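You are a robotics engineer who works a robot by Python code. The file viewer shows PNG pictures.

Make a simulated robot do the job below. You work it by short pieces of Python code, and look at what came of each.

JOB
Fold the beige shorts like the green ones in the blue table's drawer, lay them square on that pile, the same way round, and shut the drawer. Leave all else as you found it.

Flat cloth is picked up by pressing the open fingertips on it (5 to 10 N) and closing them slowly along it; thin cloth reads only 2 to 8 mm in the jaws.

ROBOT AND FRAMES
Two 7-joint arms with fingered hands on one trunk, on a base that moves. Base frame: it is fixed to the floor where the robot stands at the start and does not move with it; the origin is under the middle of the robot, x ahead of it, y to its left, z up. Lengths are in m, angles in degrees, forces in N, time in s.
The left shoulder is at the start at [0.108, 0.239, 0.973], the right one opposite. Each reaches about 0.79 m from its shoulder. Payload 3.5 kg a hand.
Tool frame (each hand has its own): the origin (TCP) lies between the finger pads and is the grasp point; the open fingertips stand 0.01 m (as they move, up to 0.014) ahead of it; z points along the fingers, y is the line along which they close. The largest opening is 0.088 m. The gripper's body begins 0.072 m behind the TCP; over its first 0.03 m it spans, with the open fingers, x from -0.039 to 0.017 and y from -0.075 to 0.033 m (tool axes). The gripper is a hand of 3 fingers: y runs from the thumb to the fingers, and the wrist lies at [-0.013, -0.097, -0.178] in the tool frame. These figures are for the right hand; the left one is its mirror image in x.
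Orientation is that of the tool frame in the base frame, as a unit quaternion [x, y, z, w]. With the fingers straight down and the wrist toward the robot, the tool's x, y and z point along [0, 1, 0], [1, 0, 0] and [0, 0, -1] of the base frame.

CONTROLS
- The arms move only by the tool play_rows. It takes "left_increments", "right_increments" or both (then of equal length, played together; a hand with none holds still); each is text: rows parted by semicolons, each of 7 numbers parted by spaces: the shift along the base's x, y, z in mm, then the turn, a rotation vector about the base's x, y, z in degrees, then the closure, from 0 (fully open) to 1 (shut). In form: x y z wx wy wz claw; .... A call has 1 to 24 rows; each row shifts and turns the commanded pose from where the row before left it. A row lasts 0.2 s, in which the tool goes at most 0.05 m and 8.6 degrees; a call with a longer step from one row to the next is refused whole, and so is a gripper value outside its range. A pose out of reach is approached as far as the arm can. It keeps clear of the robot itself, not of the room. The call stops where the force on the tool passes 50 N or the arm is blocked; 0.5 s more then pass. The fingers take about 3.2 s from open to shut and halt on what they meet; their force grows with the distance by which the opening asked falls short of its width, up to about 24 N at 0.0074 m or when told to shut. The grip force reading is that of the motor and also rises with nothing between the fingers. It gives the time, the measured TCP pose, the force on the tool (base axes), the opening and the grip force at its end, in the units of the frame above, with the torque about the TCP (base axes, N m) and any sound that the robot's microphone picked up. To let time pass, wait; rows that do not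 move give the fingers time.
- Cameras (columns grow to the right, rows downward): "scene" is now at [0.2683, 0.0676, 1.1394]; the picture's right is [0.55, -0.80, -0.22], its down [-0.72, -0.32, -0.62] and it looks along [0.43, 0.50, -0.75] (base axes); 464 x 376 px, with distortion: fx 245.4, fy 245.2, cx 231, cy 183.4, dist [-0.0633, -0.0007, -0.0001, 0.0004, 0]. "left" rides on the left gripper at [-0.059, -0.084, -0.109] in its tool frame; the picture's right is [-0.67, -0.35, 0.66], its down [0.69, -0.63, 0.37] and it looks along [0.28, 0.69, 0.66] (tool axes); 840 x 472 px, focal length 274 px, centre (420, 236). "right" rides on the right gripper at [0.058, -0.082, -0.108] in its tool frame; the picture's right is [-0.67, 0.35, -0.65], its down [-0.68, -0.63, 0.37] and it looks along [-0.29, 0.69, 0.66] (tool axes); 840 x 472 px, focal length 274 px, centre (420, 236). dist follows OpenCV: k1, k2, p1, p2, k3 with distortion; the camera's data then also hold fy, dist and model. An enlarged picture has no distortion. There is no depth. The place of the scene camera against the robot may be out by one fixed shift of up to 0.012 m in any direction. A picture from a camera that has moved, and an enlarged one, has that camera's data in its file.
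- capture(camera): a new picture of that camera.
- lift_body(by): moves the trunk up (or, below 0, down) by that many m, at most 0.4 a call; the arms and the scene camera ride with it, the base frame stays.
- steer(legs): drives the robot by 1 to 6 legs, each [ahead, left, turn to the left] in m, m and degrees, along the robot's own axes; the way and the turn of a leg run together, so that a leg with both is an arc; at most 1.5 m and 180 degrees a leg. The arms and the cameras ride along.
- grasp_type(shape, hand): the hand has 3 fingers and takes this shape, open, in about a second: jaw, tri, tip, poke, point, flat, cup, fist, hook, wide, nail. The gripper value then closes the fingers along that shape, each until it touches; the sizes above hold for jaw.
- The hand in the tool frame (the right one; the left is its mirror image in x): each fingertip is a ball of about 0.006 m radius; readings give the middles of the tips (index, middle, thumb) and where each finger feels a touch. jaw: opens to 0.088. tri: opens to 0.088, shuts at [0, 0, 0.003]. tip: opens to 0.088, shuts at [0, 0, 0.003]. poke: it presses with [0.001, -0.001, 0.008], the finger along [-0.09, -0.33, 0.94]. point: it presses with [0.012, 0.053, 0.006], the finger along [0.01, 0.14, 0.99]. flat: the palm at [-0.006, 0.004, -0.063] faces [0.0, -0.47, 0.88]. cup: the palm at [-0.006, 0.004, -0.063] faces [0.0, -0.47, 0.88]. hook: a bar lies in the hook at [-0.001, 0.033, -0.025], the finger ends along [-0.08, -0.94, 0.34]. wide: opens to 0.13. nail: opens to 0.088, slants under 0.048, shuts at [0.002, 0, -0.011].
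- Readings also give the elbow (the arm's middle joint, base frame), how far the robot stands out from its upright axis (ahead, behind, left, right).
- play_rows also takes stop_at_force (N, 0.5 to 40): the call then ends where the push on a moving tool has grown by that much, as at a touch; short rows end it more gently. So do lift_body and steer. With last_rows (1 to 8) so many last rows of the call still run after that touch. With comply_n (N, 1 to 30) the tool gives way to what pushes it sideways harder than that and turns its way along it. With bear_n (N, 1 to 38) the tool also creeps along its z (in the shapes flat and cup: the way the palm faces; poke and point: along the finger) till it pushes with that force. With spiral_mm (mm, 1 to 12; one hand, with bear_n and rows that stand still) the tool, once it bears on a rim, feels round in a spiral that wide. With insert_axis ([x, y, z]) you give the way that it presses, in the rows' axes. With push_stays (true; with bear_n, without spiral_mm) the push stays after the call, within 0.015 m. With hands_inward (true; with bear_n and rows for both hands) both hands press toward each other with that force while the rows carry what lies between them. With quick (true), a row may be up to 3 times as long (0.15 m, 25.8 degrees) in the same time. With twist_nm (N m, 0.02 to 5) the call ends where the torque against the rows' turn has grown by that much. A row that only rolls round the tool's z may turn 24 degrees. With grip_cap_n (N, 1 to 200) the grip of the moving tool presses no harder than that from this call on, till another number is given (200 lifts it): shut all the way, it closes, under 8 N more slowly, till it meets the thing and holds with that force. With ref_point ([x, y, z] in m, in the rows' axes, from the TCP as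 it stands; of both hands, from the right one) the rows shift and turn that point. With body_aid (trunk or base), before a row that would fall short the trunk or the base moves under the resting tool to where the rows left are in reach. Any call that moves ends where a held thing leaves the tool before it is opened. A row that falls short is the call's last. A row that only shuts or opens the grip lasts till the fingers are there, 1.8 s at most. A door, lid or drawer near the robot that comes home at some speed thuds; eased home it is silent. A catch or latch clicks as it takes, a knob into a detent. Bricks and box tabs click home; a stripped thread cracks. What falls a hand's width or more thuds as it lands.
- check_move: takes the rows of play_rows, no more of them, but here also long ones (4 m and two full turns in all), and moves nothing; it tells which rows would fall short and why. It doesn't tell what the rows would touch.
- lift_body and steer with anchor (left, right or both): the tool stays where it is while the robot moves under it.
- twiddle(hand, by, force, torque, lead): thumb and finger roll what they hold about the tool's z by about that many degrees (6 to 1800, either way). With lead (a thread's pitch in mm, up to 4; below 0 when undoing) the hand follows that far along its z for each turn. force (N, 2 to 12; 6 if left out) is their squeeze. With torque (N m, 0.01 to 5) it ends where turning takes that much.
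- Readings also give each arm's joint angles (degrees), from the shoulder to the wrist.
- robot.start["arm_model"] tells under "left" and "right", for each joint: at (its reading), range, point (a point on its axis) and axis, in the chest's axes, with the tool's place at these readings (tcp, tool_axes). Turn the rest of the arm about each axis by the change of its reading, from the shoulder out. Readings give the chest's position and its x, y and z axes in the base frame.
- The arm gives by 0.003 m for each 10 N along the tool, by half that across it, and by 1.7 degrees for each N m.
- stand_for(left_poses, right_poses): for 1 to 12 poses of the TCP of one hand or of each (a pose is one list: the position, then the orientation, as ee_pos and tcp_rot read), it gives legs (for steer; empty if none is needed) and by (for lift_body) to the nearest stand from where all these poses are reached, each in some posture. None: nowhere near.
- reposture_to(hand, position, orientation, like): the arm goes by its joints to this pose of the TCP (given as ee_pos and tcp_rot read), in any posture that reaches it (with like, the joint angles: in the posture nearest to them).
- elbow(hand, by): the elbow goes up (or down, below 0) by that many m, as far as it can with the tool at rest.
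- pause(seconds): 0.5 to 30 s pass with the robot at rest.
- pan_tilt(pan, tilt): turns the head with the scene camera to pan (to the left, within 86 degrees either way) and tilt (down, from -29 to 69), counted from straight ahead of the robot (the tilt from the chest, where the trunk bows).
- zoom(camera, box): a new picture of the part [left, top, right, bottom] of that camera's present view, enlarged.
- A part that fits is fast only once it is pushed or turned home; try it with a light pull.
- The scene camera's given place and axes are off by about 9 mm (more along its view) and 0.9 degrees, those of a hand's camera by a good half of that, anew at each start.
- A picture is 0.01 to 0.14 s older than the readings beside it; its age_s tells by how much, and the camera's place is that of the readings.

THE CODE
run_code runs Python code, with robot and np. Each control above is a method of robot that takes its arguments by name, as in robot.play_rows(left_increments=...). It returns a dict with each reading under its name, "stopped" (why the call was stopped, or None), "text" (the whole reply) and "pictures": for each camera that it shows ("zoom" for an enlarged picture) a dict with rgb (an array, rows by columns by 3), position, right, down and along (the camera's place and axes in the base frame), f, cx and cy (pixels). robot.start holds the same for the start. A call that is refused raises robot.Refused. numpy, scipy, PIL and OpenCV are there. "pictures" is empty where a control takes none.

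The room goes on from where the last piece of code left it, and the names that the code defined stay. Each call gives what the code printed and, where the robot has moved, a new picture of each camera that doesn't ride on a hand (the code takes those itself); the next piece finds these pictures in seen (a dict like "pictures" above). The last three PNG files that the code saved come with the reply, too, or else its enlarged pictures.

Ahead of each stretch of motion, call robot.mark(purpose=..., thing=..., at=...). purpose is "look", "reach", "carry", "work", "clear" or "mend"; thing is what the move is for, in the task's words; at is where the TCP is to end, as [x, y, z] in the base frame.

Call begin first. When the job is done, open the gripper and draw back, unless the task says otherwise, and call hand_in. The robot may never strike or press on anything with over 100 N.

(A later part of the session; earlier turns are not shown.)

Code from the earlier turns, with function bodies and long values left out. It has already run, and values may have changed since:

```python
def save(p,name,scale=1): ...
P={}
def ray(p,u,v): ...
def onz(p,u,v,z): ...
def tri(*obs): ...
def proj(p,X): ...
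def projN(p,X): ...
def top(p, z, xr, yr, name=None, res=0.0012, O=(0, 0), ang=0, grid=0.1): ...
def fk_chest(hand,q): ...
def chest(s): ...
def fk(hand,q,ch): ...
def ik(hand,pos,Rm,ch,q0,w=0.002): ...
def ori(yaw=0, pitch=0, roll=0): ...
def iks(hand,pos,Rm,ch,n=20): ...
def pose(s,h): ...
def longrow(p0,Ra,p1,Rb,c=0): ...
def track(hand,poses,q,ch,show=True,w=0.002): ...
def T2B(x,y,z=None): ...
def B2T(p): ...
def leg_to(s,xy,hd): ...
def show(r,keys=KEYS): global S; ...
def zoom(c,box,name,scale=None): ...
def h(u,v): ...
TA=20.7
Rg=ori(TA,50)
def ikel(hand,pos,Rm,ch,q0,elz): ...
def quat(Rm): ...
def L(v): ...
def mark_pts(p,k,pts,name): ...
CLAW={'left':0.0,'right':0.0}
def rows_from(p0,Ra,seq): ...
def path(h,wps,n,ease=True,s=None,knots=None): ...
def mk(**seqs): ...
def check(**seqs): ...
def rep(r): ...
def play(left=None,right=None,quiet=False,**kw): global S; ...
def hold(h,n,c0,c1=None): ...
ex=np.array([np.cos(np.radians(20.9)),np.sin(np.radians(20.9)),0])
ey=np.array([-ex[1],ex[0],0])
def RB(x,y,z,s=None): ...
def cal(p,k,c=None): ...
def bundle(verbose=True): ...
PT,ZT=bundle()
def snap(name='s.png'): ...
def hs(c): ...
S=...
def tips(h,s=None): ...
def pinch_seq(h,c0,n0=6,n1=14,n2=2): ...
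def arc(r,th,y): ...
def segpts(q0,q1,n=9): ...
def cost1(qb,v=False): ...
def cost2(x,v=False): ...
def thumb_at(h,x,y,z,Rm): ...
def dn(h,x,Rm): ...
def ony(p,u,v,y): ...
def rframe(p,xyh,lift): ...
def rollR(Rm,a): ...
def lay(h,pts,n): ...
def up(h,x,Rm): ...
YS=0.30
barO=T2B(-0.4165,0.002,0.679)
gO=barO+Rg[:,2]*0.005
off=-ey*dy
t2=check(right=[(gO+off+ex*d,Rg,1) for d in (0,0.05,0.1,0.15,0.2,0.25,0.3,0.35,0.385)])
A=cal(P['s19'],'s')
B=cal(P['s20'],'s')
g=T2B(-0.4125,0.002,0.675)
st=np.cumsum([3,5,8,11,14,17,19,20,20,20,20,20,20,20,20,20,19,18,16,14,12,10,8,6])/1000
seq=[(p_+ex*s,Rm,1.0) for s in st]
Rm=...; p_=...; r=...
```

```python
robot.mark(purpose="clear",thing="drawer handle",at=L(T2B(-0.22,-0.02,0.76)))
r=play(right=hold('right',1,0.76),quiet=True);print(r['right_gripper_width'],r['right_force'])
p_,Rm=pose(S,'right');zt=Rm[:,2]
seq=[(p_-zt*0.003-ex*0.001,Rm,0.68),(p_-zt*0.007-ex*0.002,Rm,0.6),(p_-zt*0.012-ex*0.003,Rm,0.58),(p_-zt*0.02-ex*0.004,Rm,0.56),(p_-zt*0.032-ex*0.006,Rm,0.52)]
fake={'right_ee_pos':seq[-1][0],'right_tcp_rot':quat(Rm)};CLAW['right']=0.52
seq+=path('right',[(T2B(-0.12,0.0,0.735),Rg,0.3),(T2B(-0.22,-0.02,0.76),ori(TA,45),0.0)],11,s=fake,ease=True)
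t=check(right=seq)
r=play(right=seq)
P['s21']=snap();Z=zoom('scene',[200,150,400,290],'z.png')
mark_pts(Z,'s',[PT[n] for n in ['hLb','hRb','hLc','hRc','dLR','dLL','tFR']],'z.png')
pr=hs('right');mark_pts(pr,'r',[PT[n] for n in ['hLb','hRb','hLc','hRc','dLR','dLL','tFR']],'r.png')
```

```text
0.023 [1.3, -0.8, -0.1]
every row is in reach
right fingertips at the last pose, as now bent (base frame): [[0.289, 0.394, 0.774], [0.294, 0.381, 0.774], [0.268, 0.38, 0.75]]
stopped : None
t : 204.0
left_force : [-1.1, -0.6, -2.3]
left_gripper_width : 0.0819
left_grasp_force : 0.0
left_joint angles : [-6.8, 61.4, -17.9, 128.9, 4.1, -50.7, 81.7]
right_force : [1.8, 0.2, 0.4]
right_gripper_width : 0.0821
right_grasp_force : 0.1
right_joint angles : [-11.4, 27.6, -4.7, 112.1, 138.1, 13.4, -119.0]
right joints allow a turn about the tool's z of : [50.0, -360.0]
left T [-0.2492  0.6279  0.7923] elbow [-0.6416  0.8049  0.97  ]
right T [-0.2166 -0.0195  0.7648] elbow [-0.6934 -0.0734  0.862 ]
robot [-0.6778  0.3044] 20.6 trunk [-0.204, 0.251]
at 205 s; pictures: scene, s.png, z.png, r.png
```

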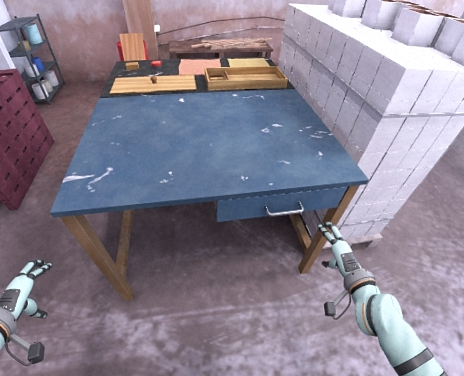

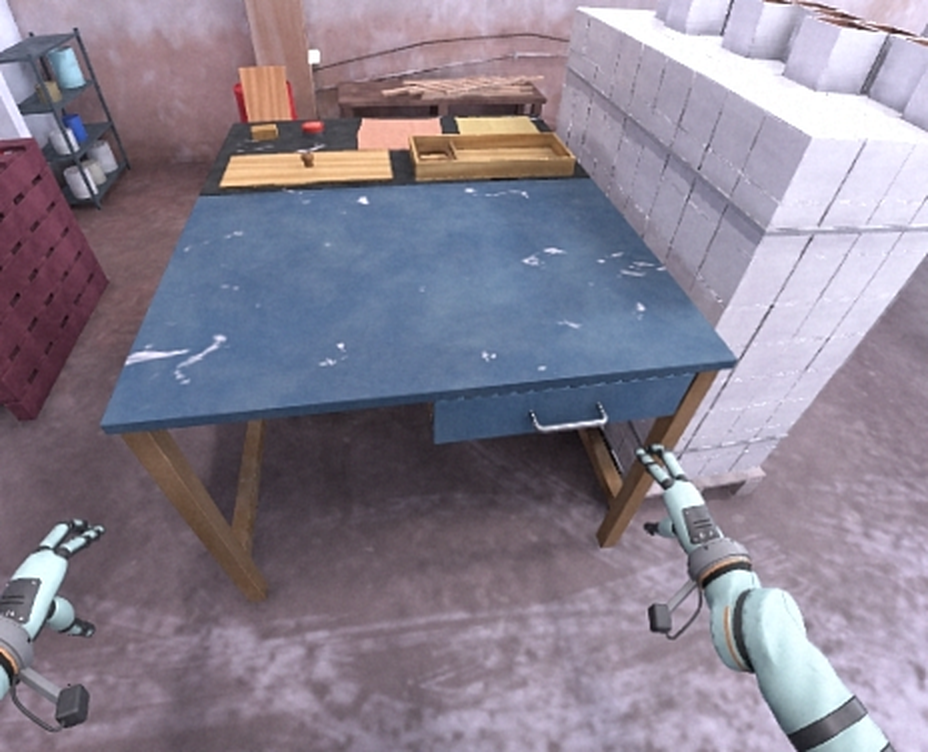

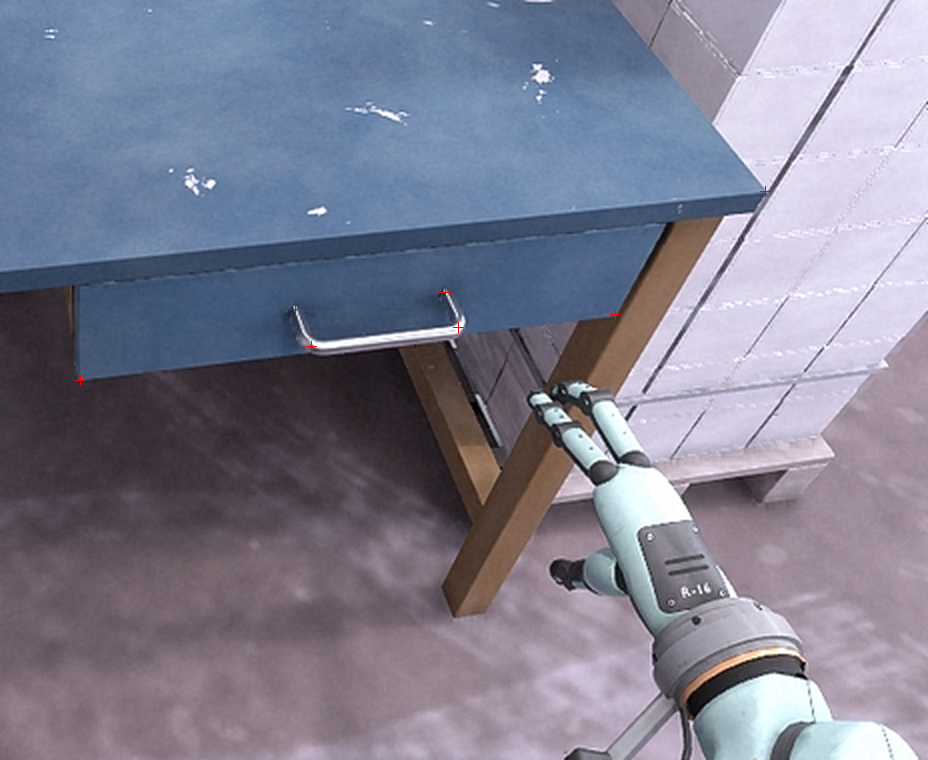

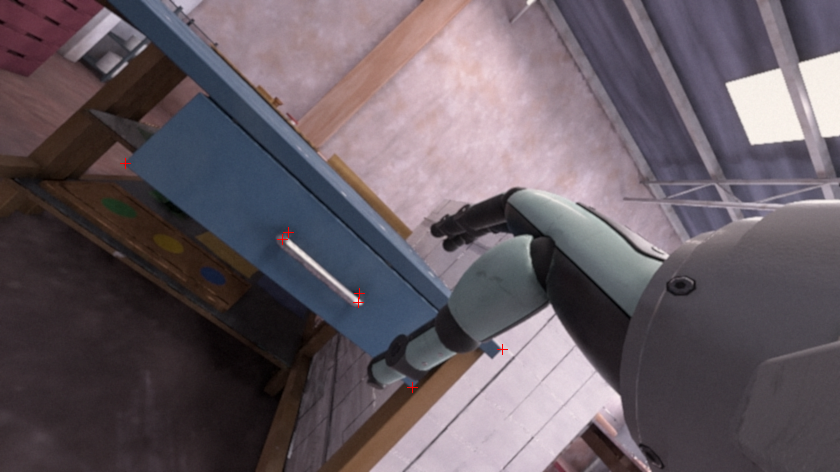

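Request:
hand_in()

```text
Handed in.
```

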